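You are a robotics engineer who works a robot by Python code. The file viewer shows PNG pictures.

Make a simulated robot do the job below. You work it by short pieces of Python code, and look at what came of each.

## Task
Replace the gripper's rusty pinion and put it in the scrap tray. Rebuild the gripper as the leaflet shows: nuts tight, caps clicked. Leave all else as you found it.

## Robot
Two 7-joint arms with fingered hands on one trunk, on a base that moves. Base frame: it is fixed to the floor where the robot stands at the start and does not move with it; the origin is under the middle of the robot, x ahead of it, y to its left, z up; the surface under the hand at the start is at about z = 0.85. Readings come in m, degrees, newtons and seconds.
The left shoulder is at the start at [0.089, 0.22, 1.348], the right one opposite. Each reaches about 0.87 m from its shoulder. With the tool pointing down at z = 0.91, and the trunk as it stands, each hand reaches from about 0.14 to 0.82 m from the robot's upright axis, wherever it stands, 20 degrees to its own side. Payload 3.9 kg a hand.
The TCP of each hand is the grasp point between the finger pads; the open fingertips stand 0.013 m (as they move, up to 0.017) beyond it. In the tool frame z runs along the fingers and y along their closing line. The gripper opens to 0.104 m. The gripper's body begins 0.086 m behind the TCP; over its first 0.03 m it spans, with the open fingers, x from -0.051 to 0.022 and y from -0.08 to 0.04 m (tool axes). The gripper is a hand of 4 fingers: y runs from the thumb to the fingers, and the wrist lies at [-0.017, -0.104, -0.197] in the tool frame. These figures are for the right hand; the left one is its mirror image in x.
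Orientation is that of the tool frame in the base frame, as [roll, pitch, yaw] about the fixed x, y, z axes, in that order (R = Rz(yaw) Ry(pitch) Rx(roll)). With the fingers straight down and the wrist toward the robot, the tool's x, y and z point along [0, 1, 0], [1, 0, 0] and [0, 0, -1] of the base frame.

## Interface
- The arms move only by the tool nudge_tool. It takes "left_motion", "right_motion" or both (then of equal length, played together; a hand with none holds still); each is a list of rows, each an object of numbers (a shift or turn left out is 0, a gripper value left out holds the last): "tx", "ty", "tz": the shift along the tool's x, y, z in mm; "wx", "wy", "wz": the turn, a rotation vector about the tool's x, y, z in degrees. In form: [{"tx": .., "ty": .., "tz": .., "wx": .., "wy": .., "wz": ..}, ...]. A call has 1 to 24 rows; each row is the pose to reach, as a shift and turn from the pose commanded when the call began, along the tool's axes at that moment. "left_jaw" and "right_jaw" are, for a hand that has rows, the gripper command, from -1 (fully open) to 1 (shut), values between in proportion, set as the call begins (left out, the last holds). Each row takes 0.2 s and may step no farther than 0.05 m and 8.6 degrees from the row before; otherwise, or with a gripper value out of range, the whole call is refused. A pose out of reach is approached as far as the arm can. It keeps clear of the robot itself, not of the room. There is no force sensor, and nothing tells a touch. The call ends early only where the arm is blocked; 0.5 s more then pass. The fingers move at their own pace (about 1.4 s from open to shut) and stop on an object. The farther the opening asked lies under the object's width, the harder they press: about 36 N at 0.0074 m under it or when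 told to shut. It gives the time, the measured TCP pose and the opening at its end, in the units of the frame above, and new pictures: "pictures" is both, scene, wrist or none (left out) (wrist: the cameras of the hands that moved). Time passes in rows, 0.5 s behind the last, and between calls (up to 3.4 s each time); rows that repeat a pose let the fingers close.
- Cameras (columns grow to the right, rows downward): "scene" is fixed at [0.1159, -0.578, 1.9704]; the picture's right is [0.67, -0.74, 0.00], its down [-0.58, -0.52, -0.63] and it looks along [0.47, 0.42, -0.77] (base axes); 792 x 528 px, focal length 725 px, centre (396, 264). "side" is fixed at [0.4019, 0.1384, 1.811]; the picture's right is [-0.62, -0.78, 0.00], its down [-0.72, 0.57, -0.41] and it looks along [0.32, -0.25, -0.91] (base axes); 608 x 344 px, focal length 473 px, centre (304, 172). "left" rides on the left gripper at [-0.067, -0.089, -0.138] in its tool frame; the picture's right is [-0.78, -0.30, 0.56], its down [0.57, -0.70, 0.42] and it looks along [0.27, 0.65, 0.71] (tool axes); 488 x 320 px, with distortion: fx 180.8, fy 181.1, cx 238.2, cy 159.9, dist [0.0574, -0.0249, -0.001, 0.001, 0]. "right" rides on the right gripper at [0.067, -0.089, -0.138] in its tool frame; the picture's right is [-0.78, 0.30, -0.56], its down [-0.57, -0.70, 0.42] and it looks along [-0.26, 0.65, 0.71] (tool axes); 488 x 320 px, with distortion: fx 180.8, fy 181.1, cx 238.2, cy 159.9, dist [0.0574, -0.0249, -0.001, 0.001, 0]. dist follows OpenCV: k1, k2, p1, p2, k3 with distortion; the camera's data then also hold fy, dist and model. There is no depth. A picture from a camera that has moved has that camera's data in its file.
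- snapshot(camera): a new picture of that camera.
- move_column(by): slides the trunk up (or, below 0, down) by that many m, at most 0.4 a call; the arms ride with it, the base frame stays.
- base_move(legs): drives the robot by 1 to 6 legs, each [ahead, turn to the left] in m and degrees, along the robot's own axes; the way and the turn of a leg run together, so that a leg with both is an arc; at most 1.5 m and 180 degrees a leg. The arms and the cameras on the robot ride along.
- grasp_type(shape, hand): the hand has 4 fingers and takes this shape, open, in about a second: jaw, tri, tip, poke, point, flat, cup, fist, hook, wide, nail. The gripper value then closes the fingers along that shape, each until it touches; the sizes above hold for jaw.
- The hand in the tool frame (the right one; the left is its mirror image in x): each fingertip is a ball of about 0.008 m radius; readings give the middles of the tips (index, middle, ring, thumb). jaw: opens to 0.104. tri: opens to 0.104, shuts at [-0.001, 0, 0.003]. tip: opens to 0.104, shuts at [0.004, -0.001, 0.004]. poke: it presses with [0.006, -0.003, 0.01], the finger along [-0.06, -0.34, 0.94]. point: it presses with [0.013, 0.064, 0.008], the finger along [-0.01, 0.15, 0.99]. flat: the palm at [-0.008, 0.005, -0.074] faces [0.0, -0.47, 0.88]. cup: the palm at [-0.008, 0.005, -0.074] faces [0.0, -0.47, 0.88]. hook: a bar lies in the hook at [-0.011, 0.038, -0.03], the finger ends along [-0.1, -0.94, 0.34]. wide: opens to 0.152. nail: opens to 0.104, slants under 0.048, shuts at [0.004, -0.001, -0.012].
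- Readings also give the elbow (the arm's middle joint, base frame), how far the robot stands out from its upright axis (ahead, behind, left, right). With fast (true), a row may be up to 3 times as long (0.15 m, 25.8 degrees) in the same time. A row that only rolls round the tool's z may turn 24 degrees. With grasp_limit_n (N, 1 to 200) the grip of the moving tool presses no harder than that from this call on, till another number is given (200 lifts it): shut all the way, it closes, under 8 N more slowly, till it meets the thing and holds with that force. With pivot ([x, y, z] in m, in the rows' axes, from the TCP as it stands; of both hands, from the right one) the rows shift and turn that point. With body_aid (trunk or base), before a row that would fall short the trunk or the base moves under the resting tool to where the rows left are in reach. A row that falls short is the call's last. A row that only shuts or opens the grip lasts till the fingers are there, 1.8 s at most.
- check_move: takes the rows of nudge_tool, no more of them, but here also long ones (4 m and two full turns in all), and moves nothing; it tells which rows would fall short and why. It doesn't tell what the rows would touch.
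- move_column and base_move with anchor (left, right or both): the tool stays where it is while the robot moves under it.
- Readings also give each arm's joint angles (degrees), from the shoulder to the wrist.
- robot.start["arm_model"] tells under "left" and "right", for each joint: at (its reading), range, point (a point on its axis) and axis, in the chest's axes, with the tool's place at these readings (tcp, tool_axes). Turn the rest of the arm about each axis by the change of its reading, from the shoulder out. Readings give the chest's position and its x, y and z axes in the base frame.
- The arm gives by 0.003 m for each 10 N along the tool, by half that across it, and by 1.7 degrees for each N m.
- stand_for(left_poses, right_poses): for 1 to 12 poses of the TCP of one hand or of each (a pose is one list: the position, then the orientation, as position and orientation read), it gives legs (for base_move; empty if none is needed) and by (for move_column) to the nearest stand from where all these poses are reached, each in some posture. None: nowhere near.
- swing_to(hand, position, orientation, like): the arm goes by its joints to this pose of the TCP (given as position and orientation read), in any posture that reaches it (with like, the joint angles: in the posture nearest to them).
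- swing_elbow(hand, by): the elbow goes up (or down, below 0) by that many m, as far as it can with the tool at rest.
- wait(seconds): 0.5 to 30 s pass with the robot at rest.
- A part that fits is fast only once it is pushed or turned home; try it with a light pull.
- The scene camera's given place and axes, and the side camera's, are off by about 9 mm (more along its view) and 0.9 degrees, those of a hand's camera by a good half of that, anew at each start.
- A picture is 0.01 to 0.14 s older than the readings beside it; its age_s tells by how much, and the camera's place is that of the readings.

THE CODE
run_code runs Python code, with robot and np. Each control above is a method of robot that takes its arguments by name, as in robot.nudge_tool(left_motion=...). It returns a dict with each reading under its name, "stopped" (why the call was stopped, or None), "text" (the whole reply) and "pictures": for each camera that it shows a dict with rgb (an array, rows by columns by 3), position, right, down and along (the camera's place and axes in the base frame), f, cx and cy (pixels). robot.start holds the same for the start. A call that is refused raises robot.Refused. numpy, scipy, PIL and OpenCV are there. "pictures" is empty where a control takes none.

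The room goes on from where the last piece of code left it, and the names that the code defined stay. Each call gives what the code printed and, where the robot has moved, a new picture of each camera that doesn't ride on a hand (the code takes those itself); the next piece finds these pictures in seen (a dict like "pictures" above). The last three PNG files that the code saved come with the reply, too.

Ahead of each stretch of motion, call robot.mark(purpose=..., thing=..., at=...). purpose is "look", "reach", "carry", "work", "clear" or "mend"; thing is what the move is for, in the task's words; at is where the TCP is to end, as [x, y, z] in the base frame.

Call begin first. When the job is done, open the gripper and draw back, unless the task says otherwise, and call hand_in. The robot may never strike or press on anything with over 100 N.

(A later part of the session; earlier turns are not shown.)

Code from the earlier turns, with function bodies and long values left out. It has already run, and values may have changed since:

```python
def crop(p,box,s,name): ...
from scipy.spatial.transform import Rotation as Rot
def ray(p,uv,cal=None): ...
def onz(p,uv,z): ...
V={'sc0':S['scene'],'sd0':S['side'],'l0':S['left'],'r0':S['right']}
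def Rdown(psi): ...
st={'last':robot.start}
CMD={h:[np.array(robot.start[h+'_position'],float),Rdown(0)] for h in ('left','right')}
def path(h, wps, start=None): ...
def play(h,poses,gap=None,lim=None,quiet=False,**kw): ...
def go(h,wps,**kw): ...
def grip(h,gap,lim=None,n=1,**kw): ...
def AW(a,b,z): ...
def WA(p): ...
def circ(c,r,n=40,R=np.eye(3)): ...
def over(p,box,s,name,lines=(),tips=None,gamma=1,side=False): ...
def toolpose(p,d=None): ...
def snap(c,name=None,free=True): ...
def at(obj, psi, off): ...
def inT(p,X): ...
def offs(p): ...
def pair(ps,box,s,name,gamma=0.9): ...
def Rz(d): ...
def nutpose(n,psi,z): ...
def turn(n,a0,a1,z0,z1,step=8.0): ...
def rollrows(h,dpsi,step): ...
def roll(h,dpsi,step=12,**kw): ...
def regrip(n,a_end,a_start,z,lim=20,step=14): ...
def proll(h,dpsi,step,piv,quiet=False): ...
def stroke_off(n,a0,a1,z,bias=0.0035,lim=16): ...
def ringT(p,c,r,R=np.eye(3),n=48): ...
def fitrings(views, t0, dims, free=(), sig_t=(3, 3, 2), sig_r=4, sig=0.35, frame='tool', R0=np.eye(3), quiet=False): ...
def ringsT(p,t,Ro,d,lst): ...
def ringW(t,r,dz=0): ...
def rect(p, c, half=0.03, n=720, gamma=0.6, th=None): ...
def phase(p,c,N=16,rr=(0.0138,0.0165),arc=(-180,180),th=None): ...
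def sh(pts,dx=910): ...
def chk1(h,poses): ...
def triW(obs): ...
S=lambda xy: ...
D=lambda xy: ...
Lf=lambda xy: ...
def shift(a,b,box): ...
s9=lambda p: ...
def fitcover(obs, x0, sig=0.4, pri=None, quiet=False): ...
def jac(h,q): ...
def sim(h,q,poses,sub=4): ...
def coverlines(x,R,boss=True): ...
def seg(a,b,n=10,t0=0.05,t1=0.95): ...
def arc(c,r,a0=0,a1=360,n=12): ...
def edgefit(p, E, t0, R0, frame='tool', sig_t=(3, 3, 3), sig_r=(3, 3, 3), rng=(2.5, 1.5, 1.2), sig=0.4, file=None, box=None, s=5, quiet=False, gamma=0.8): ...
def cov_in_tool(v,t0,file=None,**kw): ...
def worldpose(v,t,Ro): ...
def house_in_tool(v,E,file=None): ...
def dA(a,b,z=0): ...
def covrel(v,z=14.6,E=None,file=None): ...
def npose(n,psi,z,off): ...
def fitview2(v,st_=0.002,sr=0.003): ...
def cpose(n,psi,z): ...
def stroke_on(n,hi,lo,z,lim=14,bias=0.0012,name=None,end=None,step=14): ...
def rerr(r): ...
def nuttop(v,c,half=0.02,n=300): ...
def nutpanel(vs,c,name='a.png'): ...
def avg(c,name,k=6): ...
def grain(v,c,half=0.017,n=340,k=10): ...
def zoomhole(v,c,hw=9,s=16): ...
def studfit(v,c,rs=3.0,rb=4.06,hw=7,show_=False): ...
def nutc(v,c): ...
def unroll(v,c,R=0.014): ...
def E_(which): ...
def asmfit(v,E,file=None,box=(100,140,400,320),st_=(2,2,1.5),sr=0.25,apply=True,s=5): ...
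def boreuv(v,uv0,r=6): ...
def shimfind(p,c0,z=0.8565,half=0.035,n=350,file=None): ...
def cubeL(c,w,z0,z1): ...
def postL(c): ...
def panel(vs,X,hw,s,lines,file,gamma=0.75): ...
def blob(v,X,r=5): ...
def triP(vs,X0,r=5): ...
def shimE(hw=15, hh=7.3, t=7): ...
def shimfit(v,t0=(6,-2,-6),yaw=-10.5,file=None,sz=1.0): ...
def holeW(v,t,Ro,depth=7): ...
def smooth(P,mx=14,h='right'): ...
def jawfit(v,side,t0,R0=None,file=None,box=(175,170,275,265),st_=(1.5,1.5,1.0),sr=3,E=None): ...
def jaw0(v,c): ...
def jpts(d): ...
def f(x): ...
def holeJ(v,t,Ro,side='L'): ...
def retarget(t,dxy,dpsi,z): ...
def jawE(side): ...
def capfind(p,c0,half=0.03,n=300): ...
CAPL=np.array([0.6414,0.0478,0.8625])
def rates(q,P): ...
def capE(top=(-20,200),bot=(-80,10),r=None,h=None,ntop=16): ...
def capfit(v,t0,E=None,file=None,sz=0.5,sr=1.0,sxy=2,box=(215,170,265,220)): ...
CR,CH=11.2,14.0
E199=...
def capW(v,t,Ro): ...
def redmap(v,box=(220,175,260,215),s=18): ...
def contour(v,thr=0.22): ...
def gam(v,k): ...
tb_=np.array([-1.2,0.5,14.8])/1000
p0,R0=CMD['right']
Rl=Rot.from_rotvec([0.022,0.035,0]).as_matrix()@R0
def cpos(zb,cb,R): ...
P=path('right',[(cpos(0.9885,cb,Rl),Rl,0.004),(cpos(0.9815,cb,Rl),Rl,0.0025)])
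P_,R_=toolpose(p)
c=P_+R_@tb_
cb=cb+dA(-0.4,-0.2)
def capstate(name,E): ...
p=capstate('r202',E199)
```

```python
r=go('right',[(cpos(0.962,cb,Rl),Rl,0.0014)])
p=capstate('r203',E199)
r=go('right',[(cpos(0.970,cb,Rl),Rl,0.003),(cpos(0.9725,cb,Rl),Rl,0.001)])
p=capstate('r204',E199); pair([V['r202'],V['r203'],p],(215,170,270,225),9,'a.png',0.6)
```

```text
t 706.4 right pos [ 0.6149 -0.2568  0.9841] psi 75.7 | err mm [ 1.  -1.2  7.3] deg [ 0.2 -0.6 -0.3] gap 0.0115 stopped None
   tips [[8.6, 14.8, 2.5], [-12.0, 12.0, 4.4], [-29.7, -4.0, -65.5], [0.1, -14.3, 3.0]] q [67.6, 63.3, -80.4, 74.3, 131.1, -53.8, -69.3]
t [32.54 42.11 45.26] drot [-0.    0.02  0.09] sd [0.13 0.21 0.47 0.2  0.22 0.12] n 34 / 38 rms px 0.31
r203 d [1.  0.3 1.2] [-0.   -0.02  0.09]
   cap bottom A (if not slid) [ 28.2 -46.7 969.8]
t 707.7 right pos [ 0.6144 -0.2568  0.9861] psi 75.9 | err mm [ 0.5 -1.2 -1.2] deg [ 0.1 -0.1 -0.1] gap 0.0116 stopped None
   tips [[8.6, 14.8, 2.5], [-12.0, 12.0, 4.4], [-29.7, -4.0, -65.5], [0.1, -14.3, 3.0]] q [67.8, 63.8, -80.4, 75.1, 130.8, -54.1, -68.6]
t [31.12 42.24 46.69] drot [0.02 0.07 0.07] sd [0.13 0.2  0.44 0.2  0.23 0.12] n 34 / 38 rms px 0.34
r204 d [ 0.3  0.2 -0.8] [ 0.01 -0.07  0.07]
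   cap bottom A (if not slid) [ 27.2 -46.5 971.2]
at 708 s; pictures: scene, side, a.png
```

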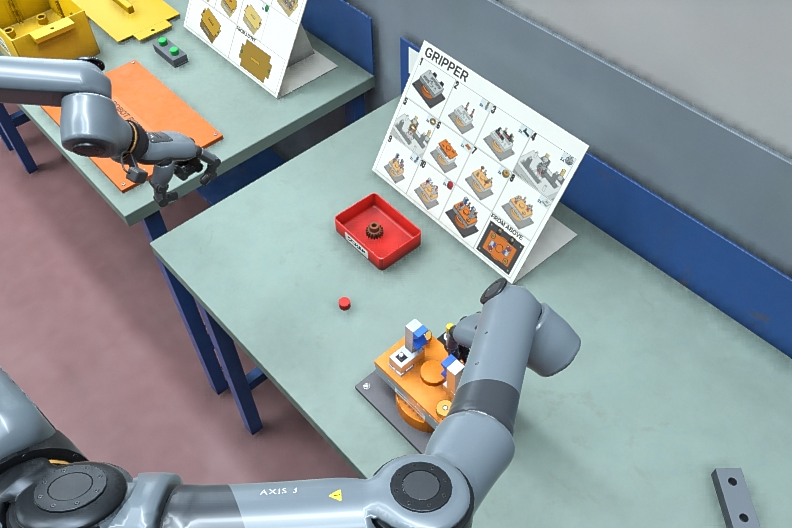

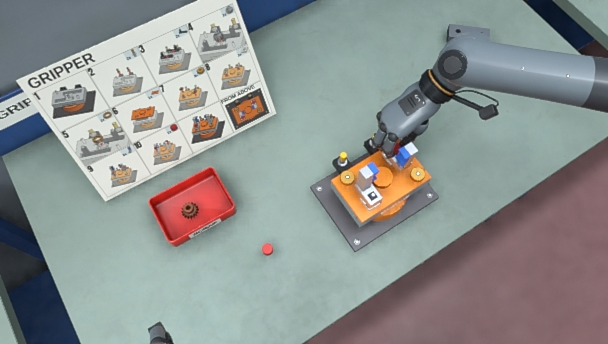

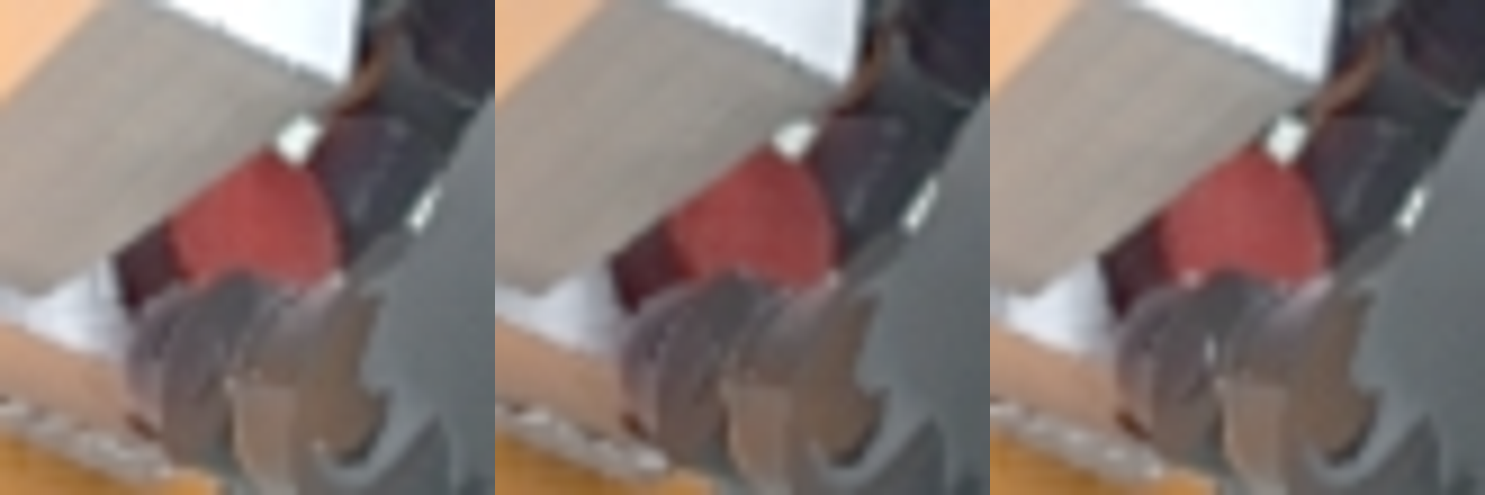

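```python
r=go('right',[(cpos(0.9738,cb,Rl),Rl,0.0007)])
p=capstate('r205',E199); pair([V['r204'],p,V['r201']],(215,170,270,225),9,'a.png',0.6)
```

```text
t 708.3 right pos [ 0.6147 -0.2568  0.9865] psi 75.9 | err mm [ 0.8 -1.2 -2.1] deg [ 0.2  0.  -0.1] gap 0.0114 stopped None
   tips [[8.6, 14.8, 2.5], [-12.0, 12.0, 4.4], [-29.7, -4.0, -65.5], [0.1, -14.3, 3.0]] q [67.8, 63.8, -80.3, 75.0, 130.8, -54.3, -68.6]
t [31.27 42.18 46.81] drot [0.   0.04 0.09] sd [0.13 0.2  0.44 0.2  0.23 0.12] n 35 / 38 rms px 0.33
r205 d [ 0.3  0.2 -1.3] [-0.   -0.04  0.09]
   cap bottom A (if not slid) [ 27.4 -46.5 971.3]
at 708 s; pictures: scene, side, a.png
```

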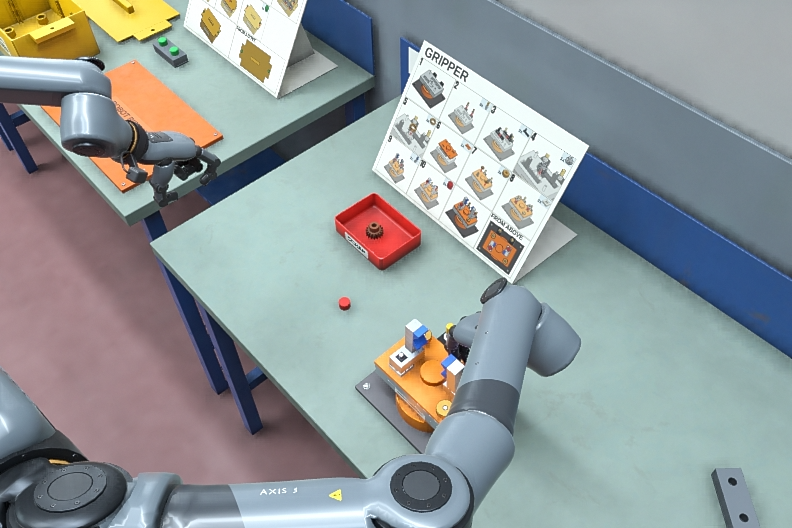

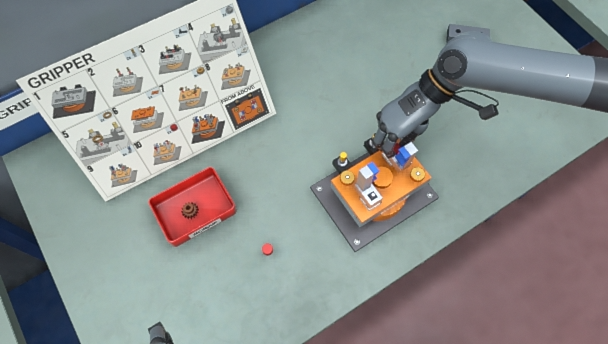

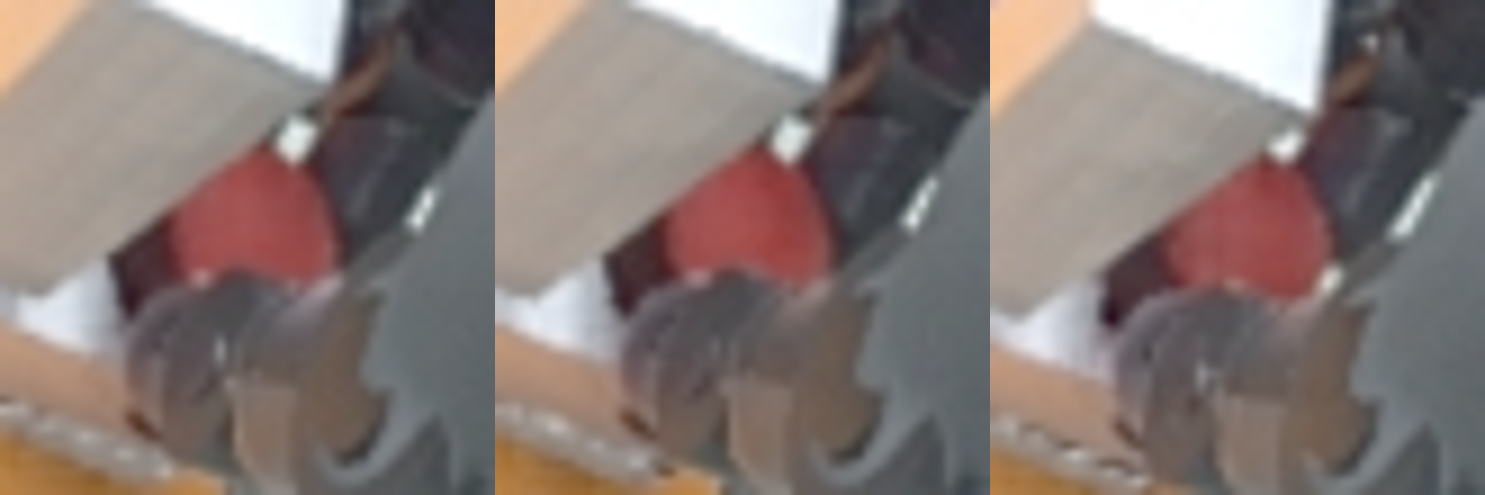

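```python
p0=cpos(0.971,cb,Rl)
for pk in (-20,-45,-70,-90):
    g=at(CAPL,pk,[-0.0012,0,0])
    P1=path('right',[(p0+[0.003,0,0.025],Rl,0.009),([0.632,-0.25,1.06],70,0.02),([0.64,-0.15,1.075],20,0.03),([g[0],g[1]-0.01,1.0],pk,0.03),([g[0],g[1],0.8637],pk,0.022)],start=(p0,Rl))
    Q1,s1=rates(st['last']['right_joint angles'],P1); print(pk,'pick',s1)
    if np.abs(Q1).max()>200: continue
    P2=path('right',[([g[0],g[1],0.95],pk,0.02),([0.58,-0.04,1.03],-90,0.022),([0.548,-0.125,1.035],-101,0.022),([0.566,-0.156,1.012],-101,0.012),([0.5712,-0.158,0.985],-101,0.012)],start=P1[-1])
    print('     carry',rates(Q1[-1],P2)[1])
```

```text
-20 pick n 27 end [73, 9, -107, 59, 45, -60, 113] min|q6| 27 max [4, 7, 6, 7, 15, 7, 21] sum 594
     carry n 26 end [72, 37, -85, 88, 72, -109, 167] min|q6| 61 max [2, 3, 2, 4, 3, 6, 6] sum 280
-45 pick n 28 end [72, -7, -106, 36, 58, -71, 121] min|q6| 27 max [4, 9, 6, 11, 15, 8, 21] sum 676
     carry n 24 end [73, 38, -86, 88, 73, -107, 167] min|q6| 73 max [2, 3, 2, 5, 3, 5, 6] sum 275
-70 pick n 31 end [3660, -4253, -2308, 5927, 6178, 72, -3540] min|q6| 27 max [1369, 2939, 3667, 5751, 3850, 2824, 4758] sum 42777
-90 pick n 34 end [2183, 2300, 217, 2538, 852, -884, -1155] min|q6| 27 max [832, 990, 1389, 869, 1105, 856, 574] sum 18175
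at 708 s; pictures: none, as the robot has not moved
```

```python
pk=-25; g=at(CAPL,pk,[-0.0012,0,0])
robot.mark(purpose='clear',thing='right cap',at=[0.632,-0.25,1.06])
play('right',[(p0,Rl)]*4+path('right',[(p0+[0.003,0,0.025],Rl,0.009)],start=(p0,Rl)),gap=0.034,lim=12,quiet=True); snap('right','r206')
P=smooth(path('right',[([0.632,-0.25,1.06],70,0.02),([0.64,-0.15,1.075],20,0.03),([g[0],g[1]-0.01,1.0],pk,0.03),([g[0],g[1],0.90],pk,0.025),([g[0],g[1],0.884],pk,0.01)]),16)
tx=chk1('right',P[:24]); print(len(P),tx); assert tx.startswith('every')
robot.mark(purpose='reach',thing='left cap',at=[float(g[0]),float(g[1]),0.8637])
play('right',P); p=snap('right','r207')
t,Ro=capfit('r207',[-1.2,0,20.5],capE((-70,190),(-60,30)),file='a.png',box=(208,178,258,228),sz=0.4)
pair([V['r206'],V['r3']],(190,150,280,240),8,'b.png',0.7)
```

```text
28 every row is in reach
t 716.8 right pos [0.6434 0.0486 0.8839] psi -25.1 | err mm [ 1.5 -0.3 -0.1] deg [-0.  -0.1 -0.1] gap 0.035 stopped None
   tips [[8.6, 25.6, 4.1], [-10.6, 25.3, 4.1], [-30.0, -6.4, -54.6], [-0.6, -26.2, 2.7]] q [75.5, 8.8, -107.0, 60.2, 49.1, -64.0, 116.0]
t [-3.27 -1.14 20.8 ] drot [ 0.41 -0.12  0.  ] sd [0.27 0.38 0.54 0.97 0.8  0.01] n 23 / 24 rms px 0.29
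at 717 s; pictures: scene, side, a.png, b.png
```

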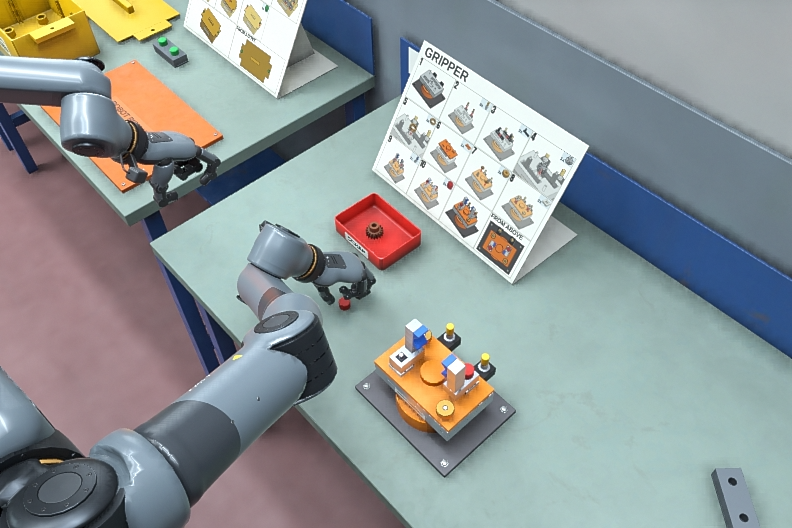

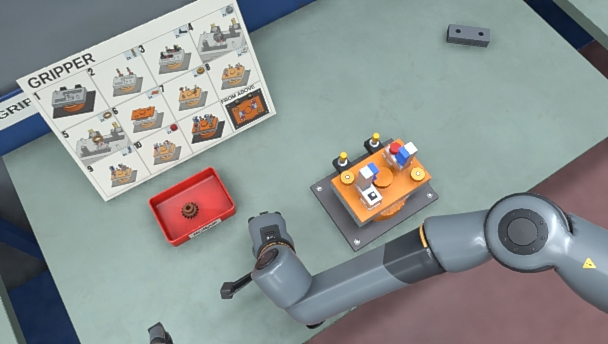

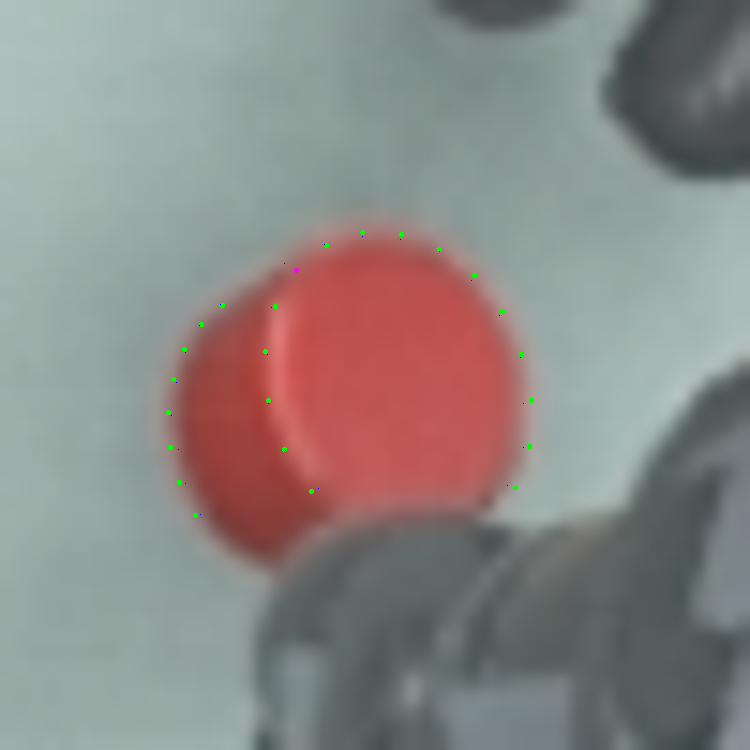

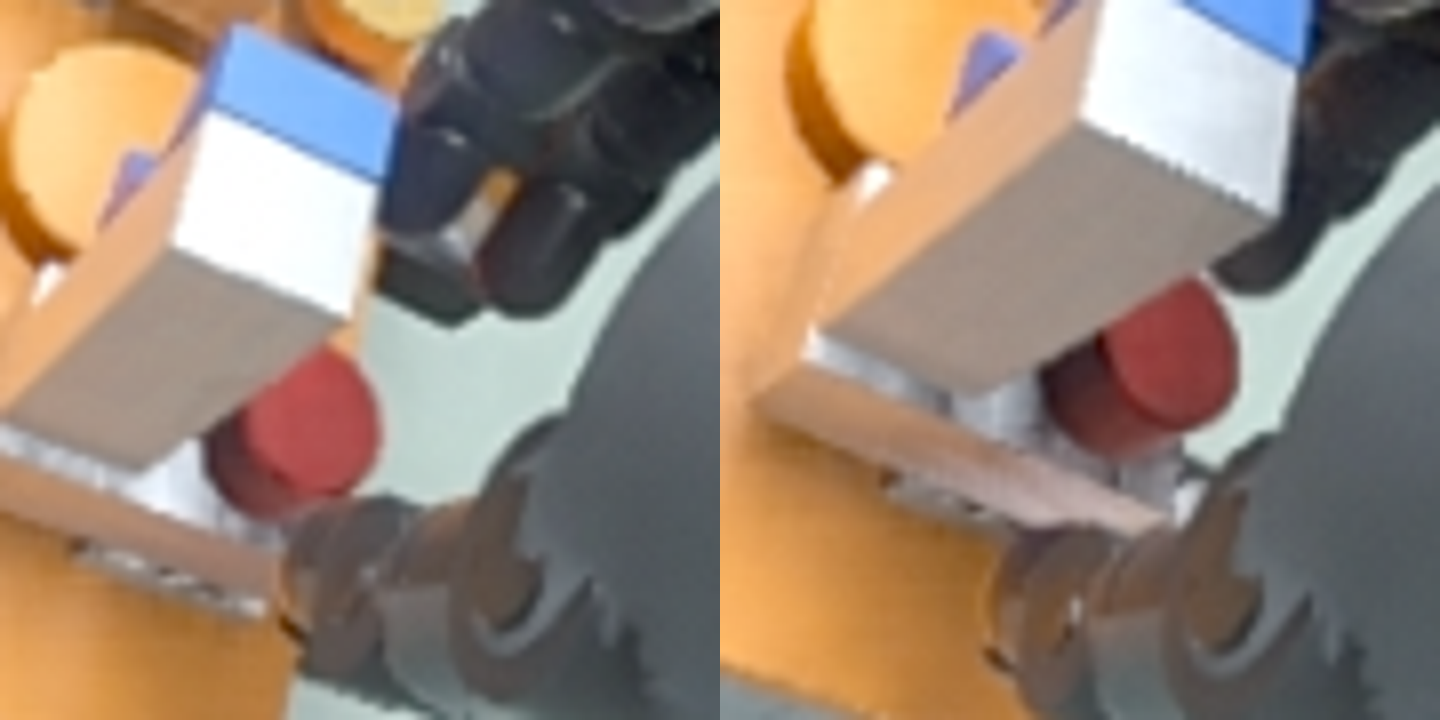

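```python
g=CMD['right'][0]+CMD['right'][1]@np.array([-0.0020,-0.0016,0]); g[2]=0.8637
robot.mark(purpose='reach',thing='left cap',at=g.tolist())
go('right',[([g[0],g[1],0.870],pk,0.007),(g,pk,0.0035)],quiet=True)
snap('right','r208')
grip('right',0,lim=12,n=4)
p=snap('right','r209'); t1,_=capfit('r208',[-1.3,0,0.3],capE((-70,200),(-70,30))); t,Ro=capfit('r209',t1,capE((-50,200),(-40,30)),sr=2)
pair([V['r208'],p,V['r198']],(215,165,275,225),8.5,'b.png',0.8)
```

```text
t 719.9 right pos [0.6404 0.0478 0.8643] psi -25.1 | err mm [0.8 0.  0.6] deg [-0.  -0.1 -0.1] gap 0.0145 stopped None
   tips [[8.2, 16.5, 3.4], [-11.3, 12.0, 4.4], [-30.1, -6.4, -60.0], [0.1, -15.5, 2.9]] q [74.6, 7.1, -109.4, 57.6, 49.5, -61.9, 117.0]
t [-0.1   0.67  1.  ] drot [ 0.1  -0.41  0.  ] sd [0.4  0.61 0.89 0.85 0.83 0.01] n 24 / 24 rms px 0.29
t [0.05 0.86 1.25] drot [ 1.09  0.66 -0.  ] sd [0.28 0.43 0.54 1.55 1.03 0.01] n 24 / 24 rms px 0.29
at 720 s; pictures: scene, side, b.png
```

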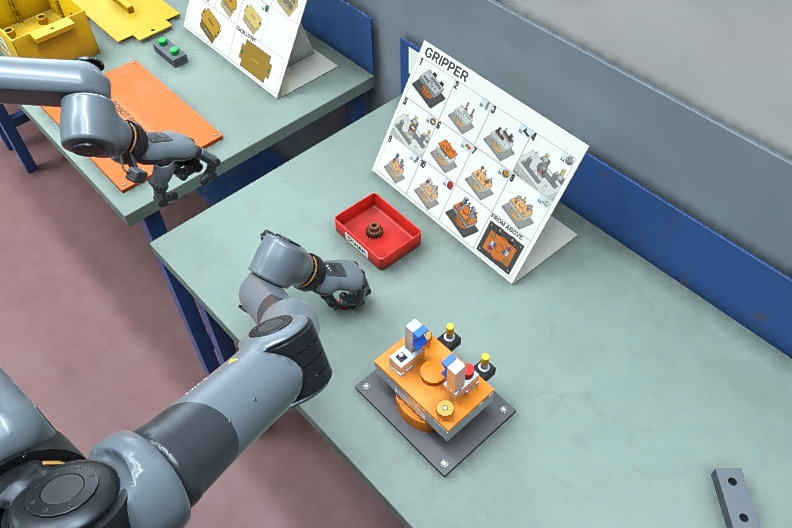

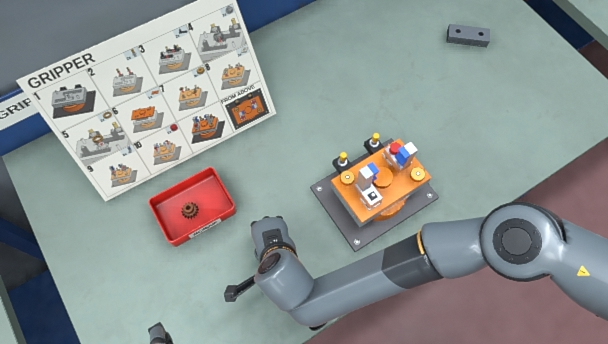

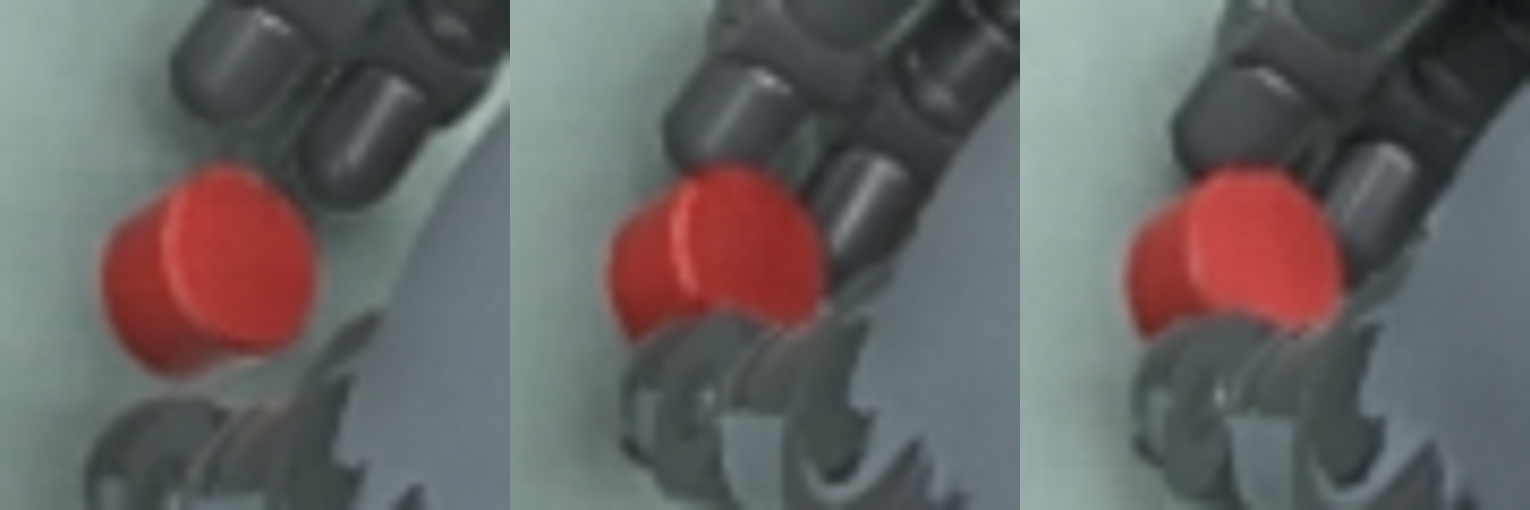

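```python
g=CMD['right'][0]
P=path('right',[([g[0],g[1],0.88],pk,0.008),([g[0]-0.012,g[1]-0.008,0.96],-42,0.02),([0.565,-0.04,1.03],-85,0.022),([0.541,-0.122,1.035],-101,0.022),([0.552,-0.150,1.025],-101,0.012),([0.5635,-0.1565,1.012],-101,0.007)])
Q,s_=rates(st['last']['right_joint angles'],P); print(s_); tx=chk1('right',P[-24:]); print(tx); assert tx.startswith('every')
robot.mark(purpose='carry',thing='left cap',at=[0.571,-0.157,0.985])
play('right',P); p=snap('right','r210'); crop(p,(90,60,350,300),4,'a.png'); pair([V['r209'],p,V['r199']],(205,165,275,235),7,'b.png',0.65)
```

```text
n 24 end [77, 40, -87, 93, 77, -109, 169] min|q6| 62 max [1, 3, 2, 3, 3, 5, 6] sum 270
every row is in reach
t 725.1 right pos [ 0.5641 -0.1564  1.0129] psi -101.2 | err mm [0.6 0.1 0.9] deg [ 0.1 -0.  -0.2] gap 0.0155 stopped None
   tips [[8.2, 14.8, 3.0], [-11.2, 10.6, 4.2], [-29.3, -4.4, -65.4], [-1.5, -16.3, 1.4]] q [105.3, 33.0, -121.5, 91.8, 104.7, -83.6, 168.5]
at 725 s; pictures: scene, side, a.png, b.png
```

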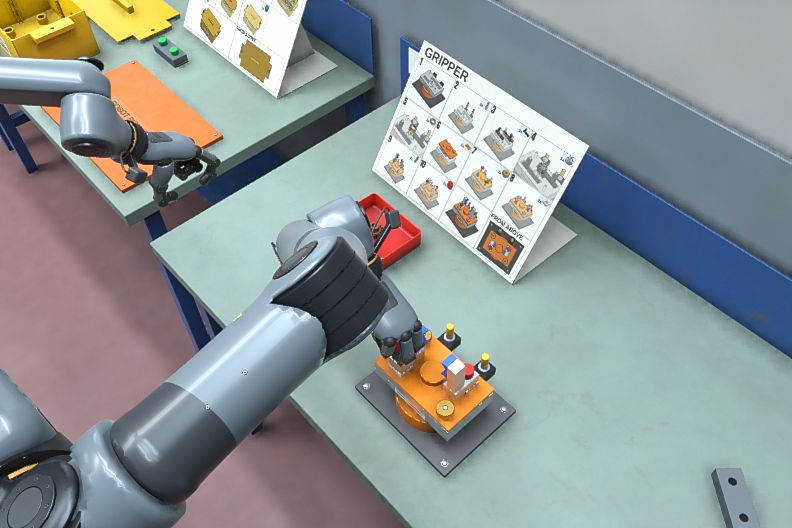

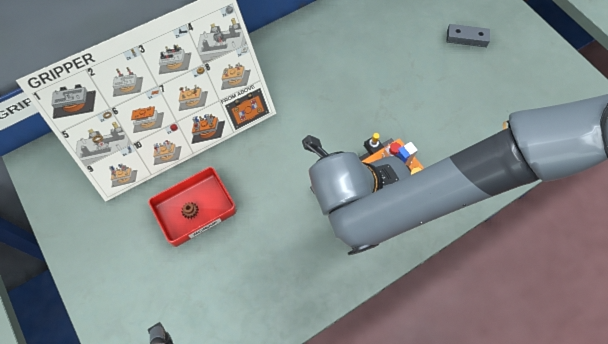

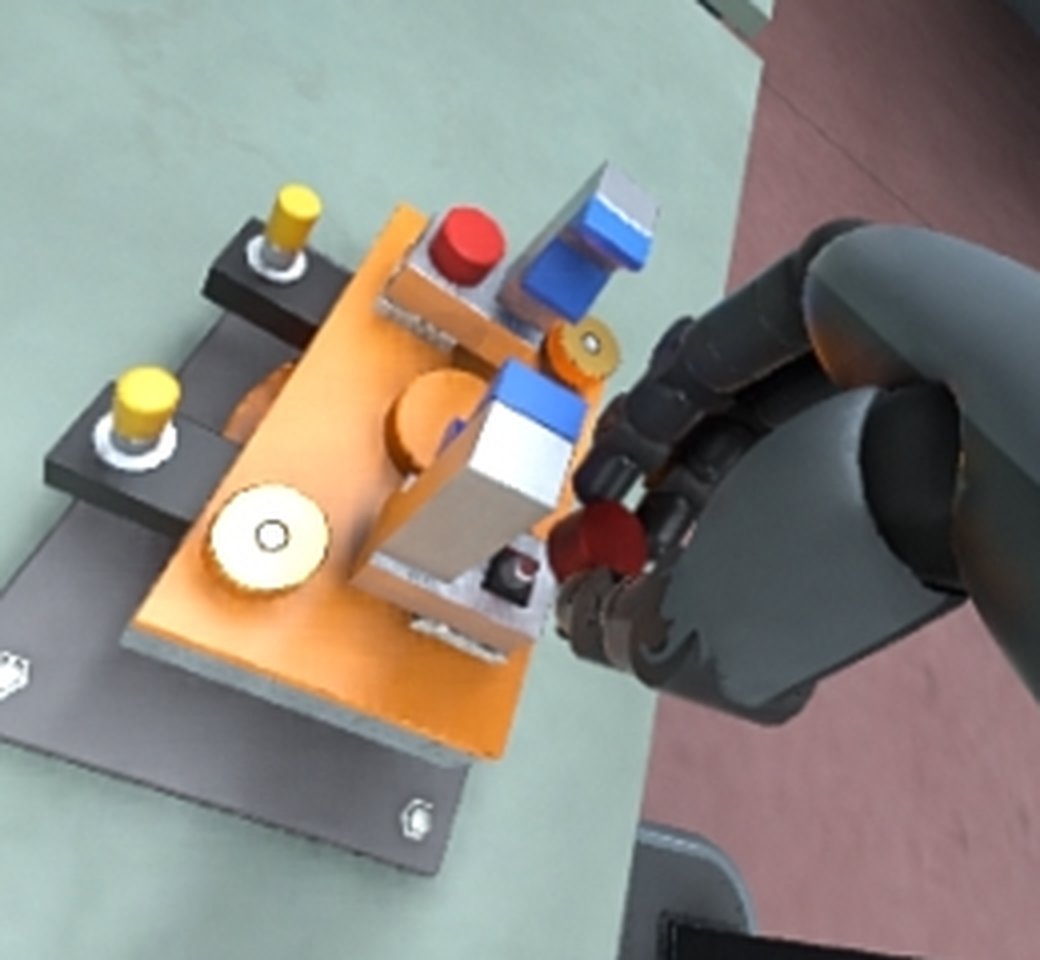

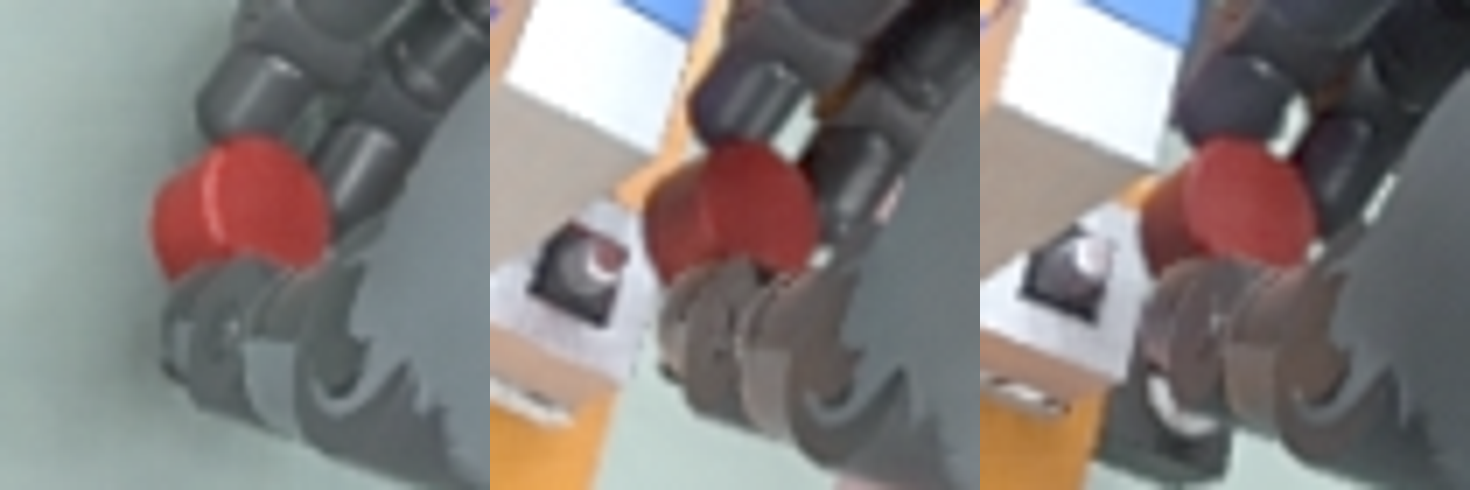

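```python
E210=E_([('cL',0.05,0.97,12),('cF',0.03,0.97,18),('cR',0.88,0.97,3),('cN',0.88,0.97,3)])+arc([0,0,9.8],21,-90,20,6)
asmfit('r210',E210,'c.png',box=(100,80,300,280),s=4,st_=(1.5,1.5,0.7))
t,Ro=capfit('r210',[0,0.5,1.0],capE((-50,200),(-50,30)),file='a.png',sr=3,sz=0.4)
c=capW('r210',t,Ro); print(t+Ro@np.array([0,0,CH]))
pl=(-27.4,45.2)
panel(['r210','r199'],AW(-0.0275,0.045,0.975),13,20,[circ(AW(pl[0]/1000,pl[1]/1000,0.9778),0.003),circ(AW(pl[0]/1000,pl[1]/1000,0.9705),0.0038)]+cubeL(pl,14.65,0.969,0.969)[:1],'b.png',gamma=0.6)
```

```text
t [37.43 41.36 69.76] drot [-0.14  0.11  0.2 ] sd [0.11 0.21 0.51 0.24 0.26 0.12] n 37 / 42 rms px 0.30
r210 d [ 0.5 -2.  -1.4] [0.16 0.08 0.2 ]
t [-0.36  0.55  1.17] drot [ 1.98  2.71 -0.  ] sd [0.31 0.45 0.44 2.22 1.56 0.01] n 19 / 24 rms px 0.32
cap bottom [ 0.5648 -0.1587  0.996 ] A [-33.3  44.2 996. ] axis [-0.053 -0.028  0.998] top z 1.0099
[ 0.2999  0.0662 15.149 ]
r210 [208, 190]; r199 [188, 109];
at 725 s; pictures: c.png, a.png, b.png
```

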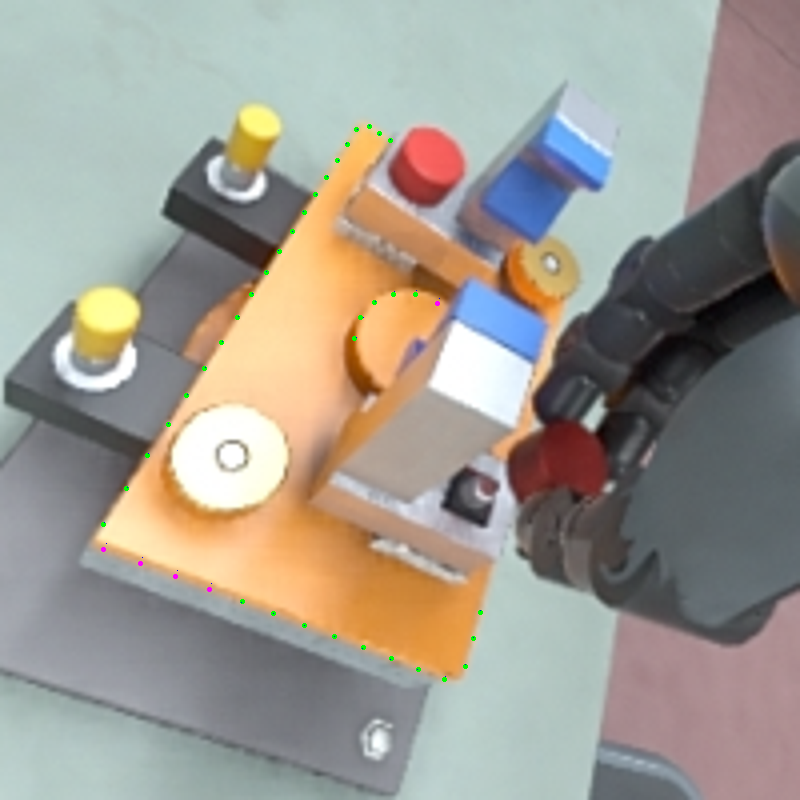

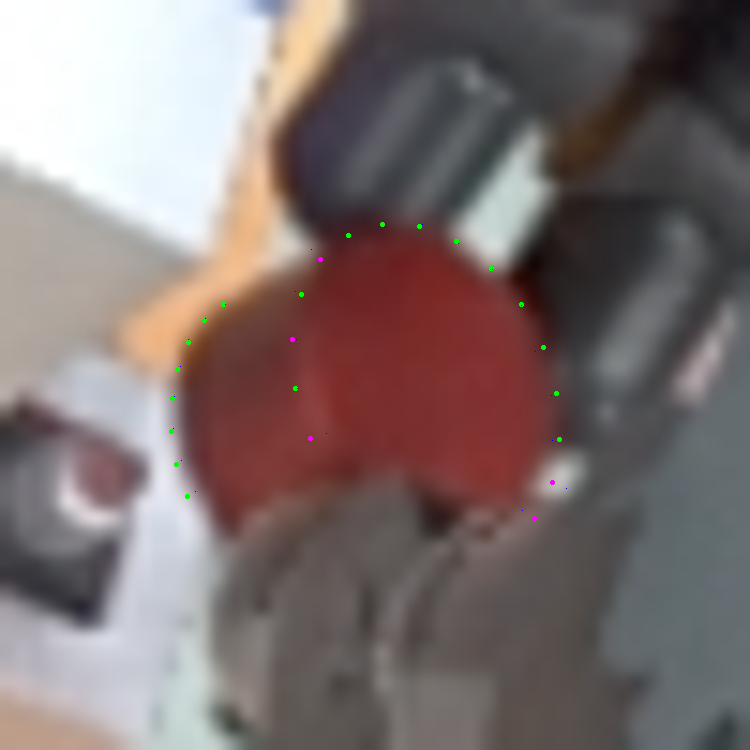

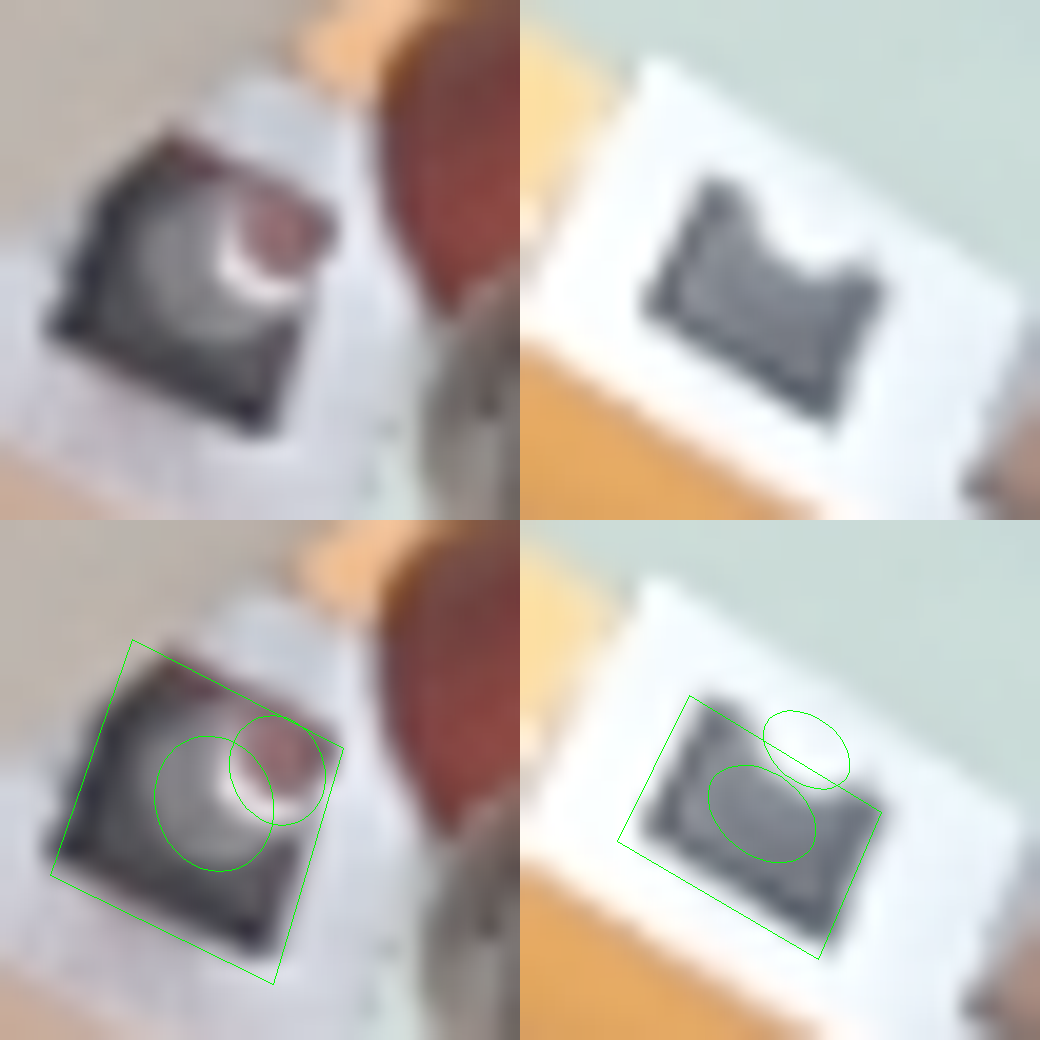

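```python
def intool(v,uv,zt):
    p=V[v]; P_,R_=toolpose(p); C,dv=ray(p,uv); Ct=R_.T@(C-P_); dt=R_.T@dv; return (Ct+dt*(zt/1000-Ct[2])/dt[2])*1000
for v,org,pin,hl,hb in [('r199',(207,189),(285,250),(72,358),(290,450)),('r210',(208,190),(275,240),(45,333),(270,440))]:
    f=lambda q,z:intool(v,np.array(org)+np.array(q)/20,1011.8-z)
    a,b=f(hl,969),f(hb,969); e=(a-b)/np.linalg.norm(a-b); nrm=np.array([-e[1],e[0],0]); hc=(a+b)/2+nrm*7.32*np.sign(nrm[1])
    print(v,'pin',f(pin,977.8).round(1),'hole centre',hc.round(1),'width',np.linalg.norm(a-b).round(1),'z read',V[v]['right_'][0][2],V[v]['tool0'][0][2].round(4))
# what was done for the right cap: shift in tool axes from r199 to the seated pose
print('right: pin by success',np.round(Rdown(76).T@(dA(-8.7,0.3))*1000+[-1.2,0.5,0],1))
E210=E_([('cF',0.03,0.97,18),('cR',0.88,0.97,3),('cN',0.88,0.97,3),('bL',0.03,0.6,10),('bN',0.88,0.97,3)])+arc([0,0,9.8],21,-70,20,5)+arc([34.2,60,16.5],3.6,0,360,8)
asmfit('r210',E210,'c.png',box=(100,80,300,290),s=4,st_=(1.5,1.5,0.7)); c=capW('r210',t,Ro)
X=onz(p,np.array([208,190])+np.array([275,240])/20,0.9778); print('pin A',np.round(np.array(WA(X))*1000,1),inT(p,X))
```

```text
r199 pin [ 7.  -0.4 34. ] hole centre [ 7.   0.2 42.8] width 14.2 z read 1.0123 1.0124
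r210 pin [ 6.3 -0.6 34. ] hole centre [ 6.8 -0.  42.8] width 14.8 z read 1.0129 1.0125
right: pin by success [ 7.5 -0.4 -0. ]
t [37.49 41.77 69.86] drot [0.35 0.17 0.29] sd [0.12 0.23 0.49 0.16 0.18 0.11] n 49 / 50 rms px 0.31
r210 d [ 0.7 -1.1 -1.7] [-0.31  0.24  0.29]
cap bottom [ 0.5649 -0.1578  0.9957] A [-33.3  45.  995.7] axis [-0.05  -0.02   0.999] top z 1.0097
pin A [-27.   45.6 977.8] [ 6.6 -1.1 33.1]
at 725 s; pictures: c.png
```

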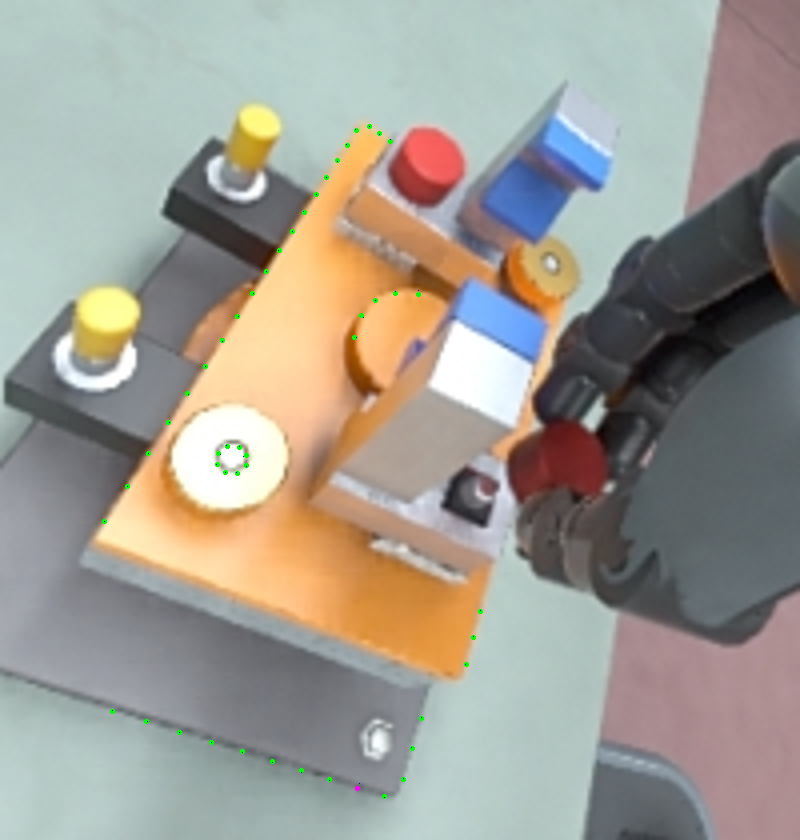

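```python
tb_=np.array([0.2,0.2,15.0])/1000
p0,R0=CMD['right']; cb=p0+R0@np.array([0.0067,-0.0007,0.015]); Rl=R0.copy()
r=play('right',path('right',[(cpos(0.9885,cb,Rl),Rl,0.004),(cpos(0.9815,cb,Rl),Rl,0.0025)]))
p=capstate('r211',E210); P_,R_=toolpose(p); c=P_+R_@tb_
over(p,(210,170,270,225),13,'a.png',[circ(X,0.003),circ(c,0.0112),circ(c+[0,0,0.014],0.0112)],side=True,gamma=0.6)
```

```text
t 726.6 right pos [ 0.5703 -0.1565  0.9977] psi -101.2 | err mm [0.2 0.4 1.2] deg [ 0.1 -0.1 -0.2] gap 0.0155 stopped None
   tips [[8.2, 14.8, 3.0], [-11.2, 10.6, 4.2], [-29.3, -4.4, -65.4], [-1.5, -16.3, 1.4]] q [103.4, 30.8, -122.3, 88.6, 104.3, -82.4, 167.8]
t [31.03 43.87 54.45] drot [1.06 0.24 0.37] sd [0.12 0.23 0.48 0.16 0.17 0.12] n 49 / 50 rms px 0.33
r211 d [ 0.7  0.2 -2.2] [-0.99  0.44  0.37]
   cap bottom A (if not slid) [-26.9  46.8 979.9]
at 727 s; pictures: scene, side, a.png
```

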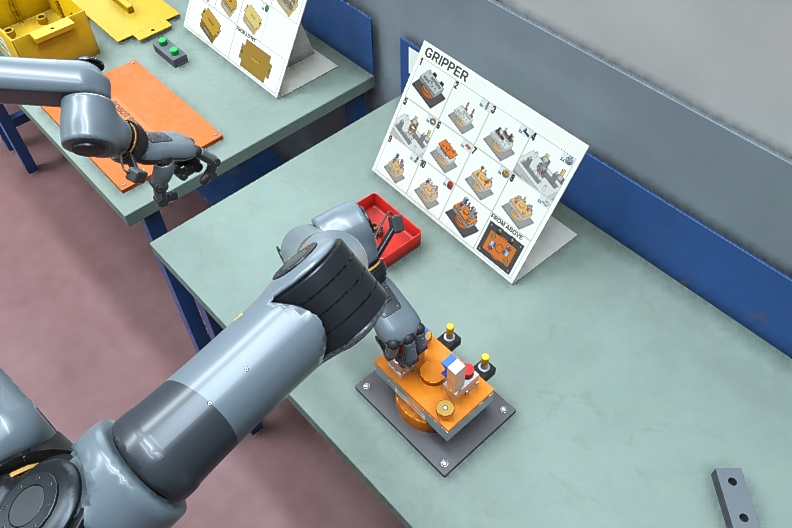

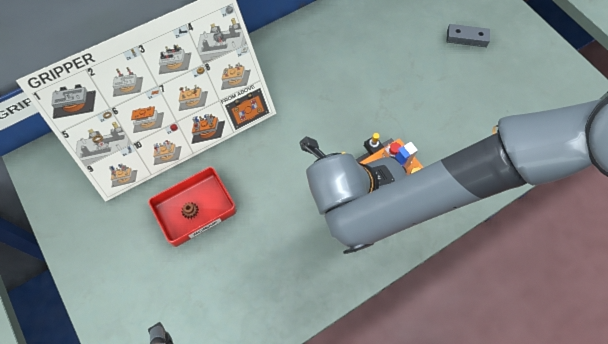

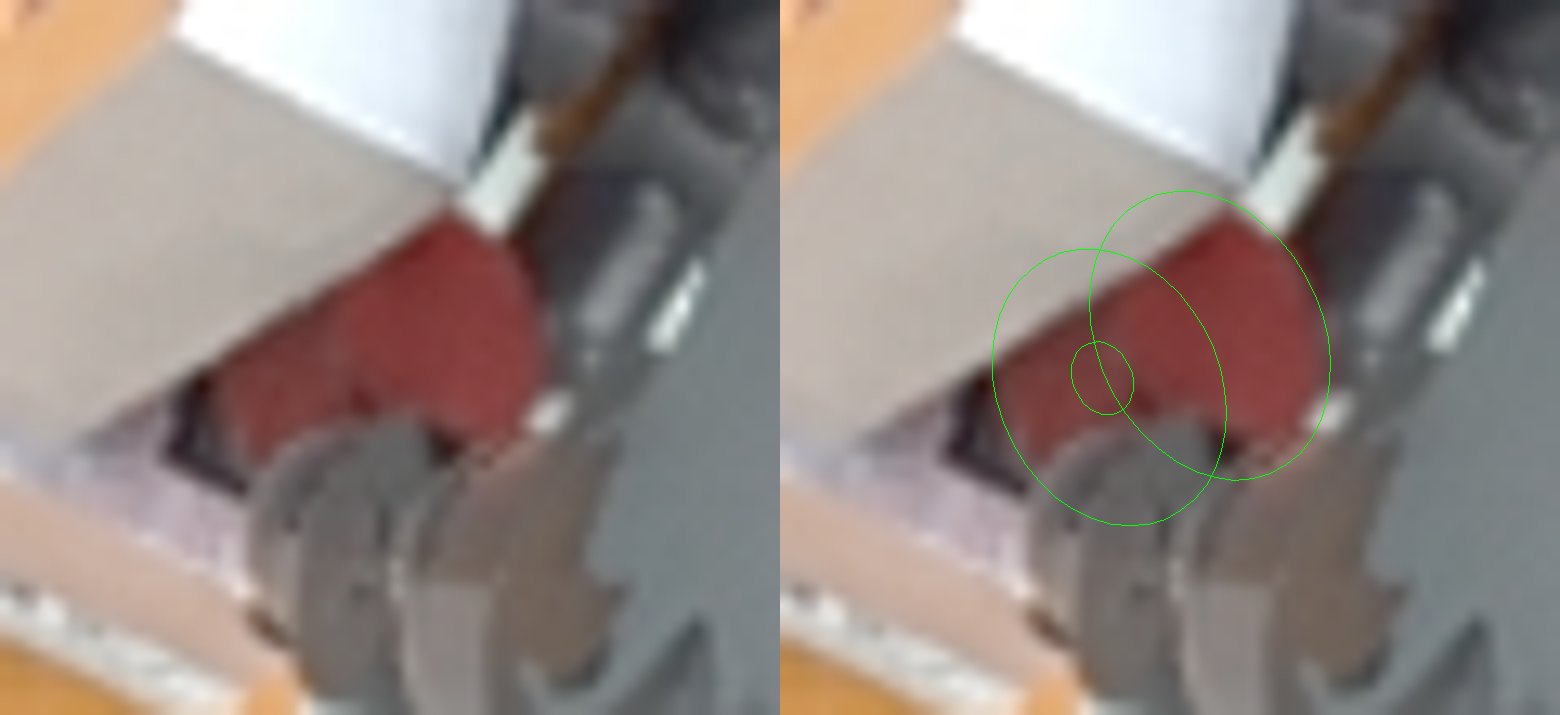

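```python
a0=intool('r210',np.array([208,190])+np.array([45,333])/20,1011.8-969); a1=intool('r211',np.array([210,170])+np.array([163,453])/13,996.4-969)
print('corner moved in tool',(a1-a0).round(1),'pin now',(np.array([6.7,-0.7,0])+(a1-a0))[:2].round(1))
print(np.round(intool('r211',np.array([210,170])+np.array([455,190])/13,996.4-1027.6)-intool('r210',np.array([205,165])+np.array([642-490,168])/7,1011.8-1027.6),1))
pair([V['r210'],V['r211']],(205,165,265,220),13,'a.png',0.55)
t,Ro=capfit('r211',[0,0.5,1.0],capE((110,200),(-60,-5),ntop=8),sr=2,sz=0.3); print(t+Ro@np.array([0,0,CH]))
```

```text
corner moved in tool [ -6.7   1.7 -15.4] pin now [-0.  1.]
[ -7.2   3.  -15.4]
t [0.84 0.67 1.03] drot [ 0.26  0.07 -0.  ] sd [0.35 0.45 0.3  1.97 1.93 0.01] n 11 / 16 rms px 0.24
[ 0.8598  0.6043 15.0333]
at 727 s; pictures: a.png
```

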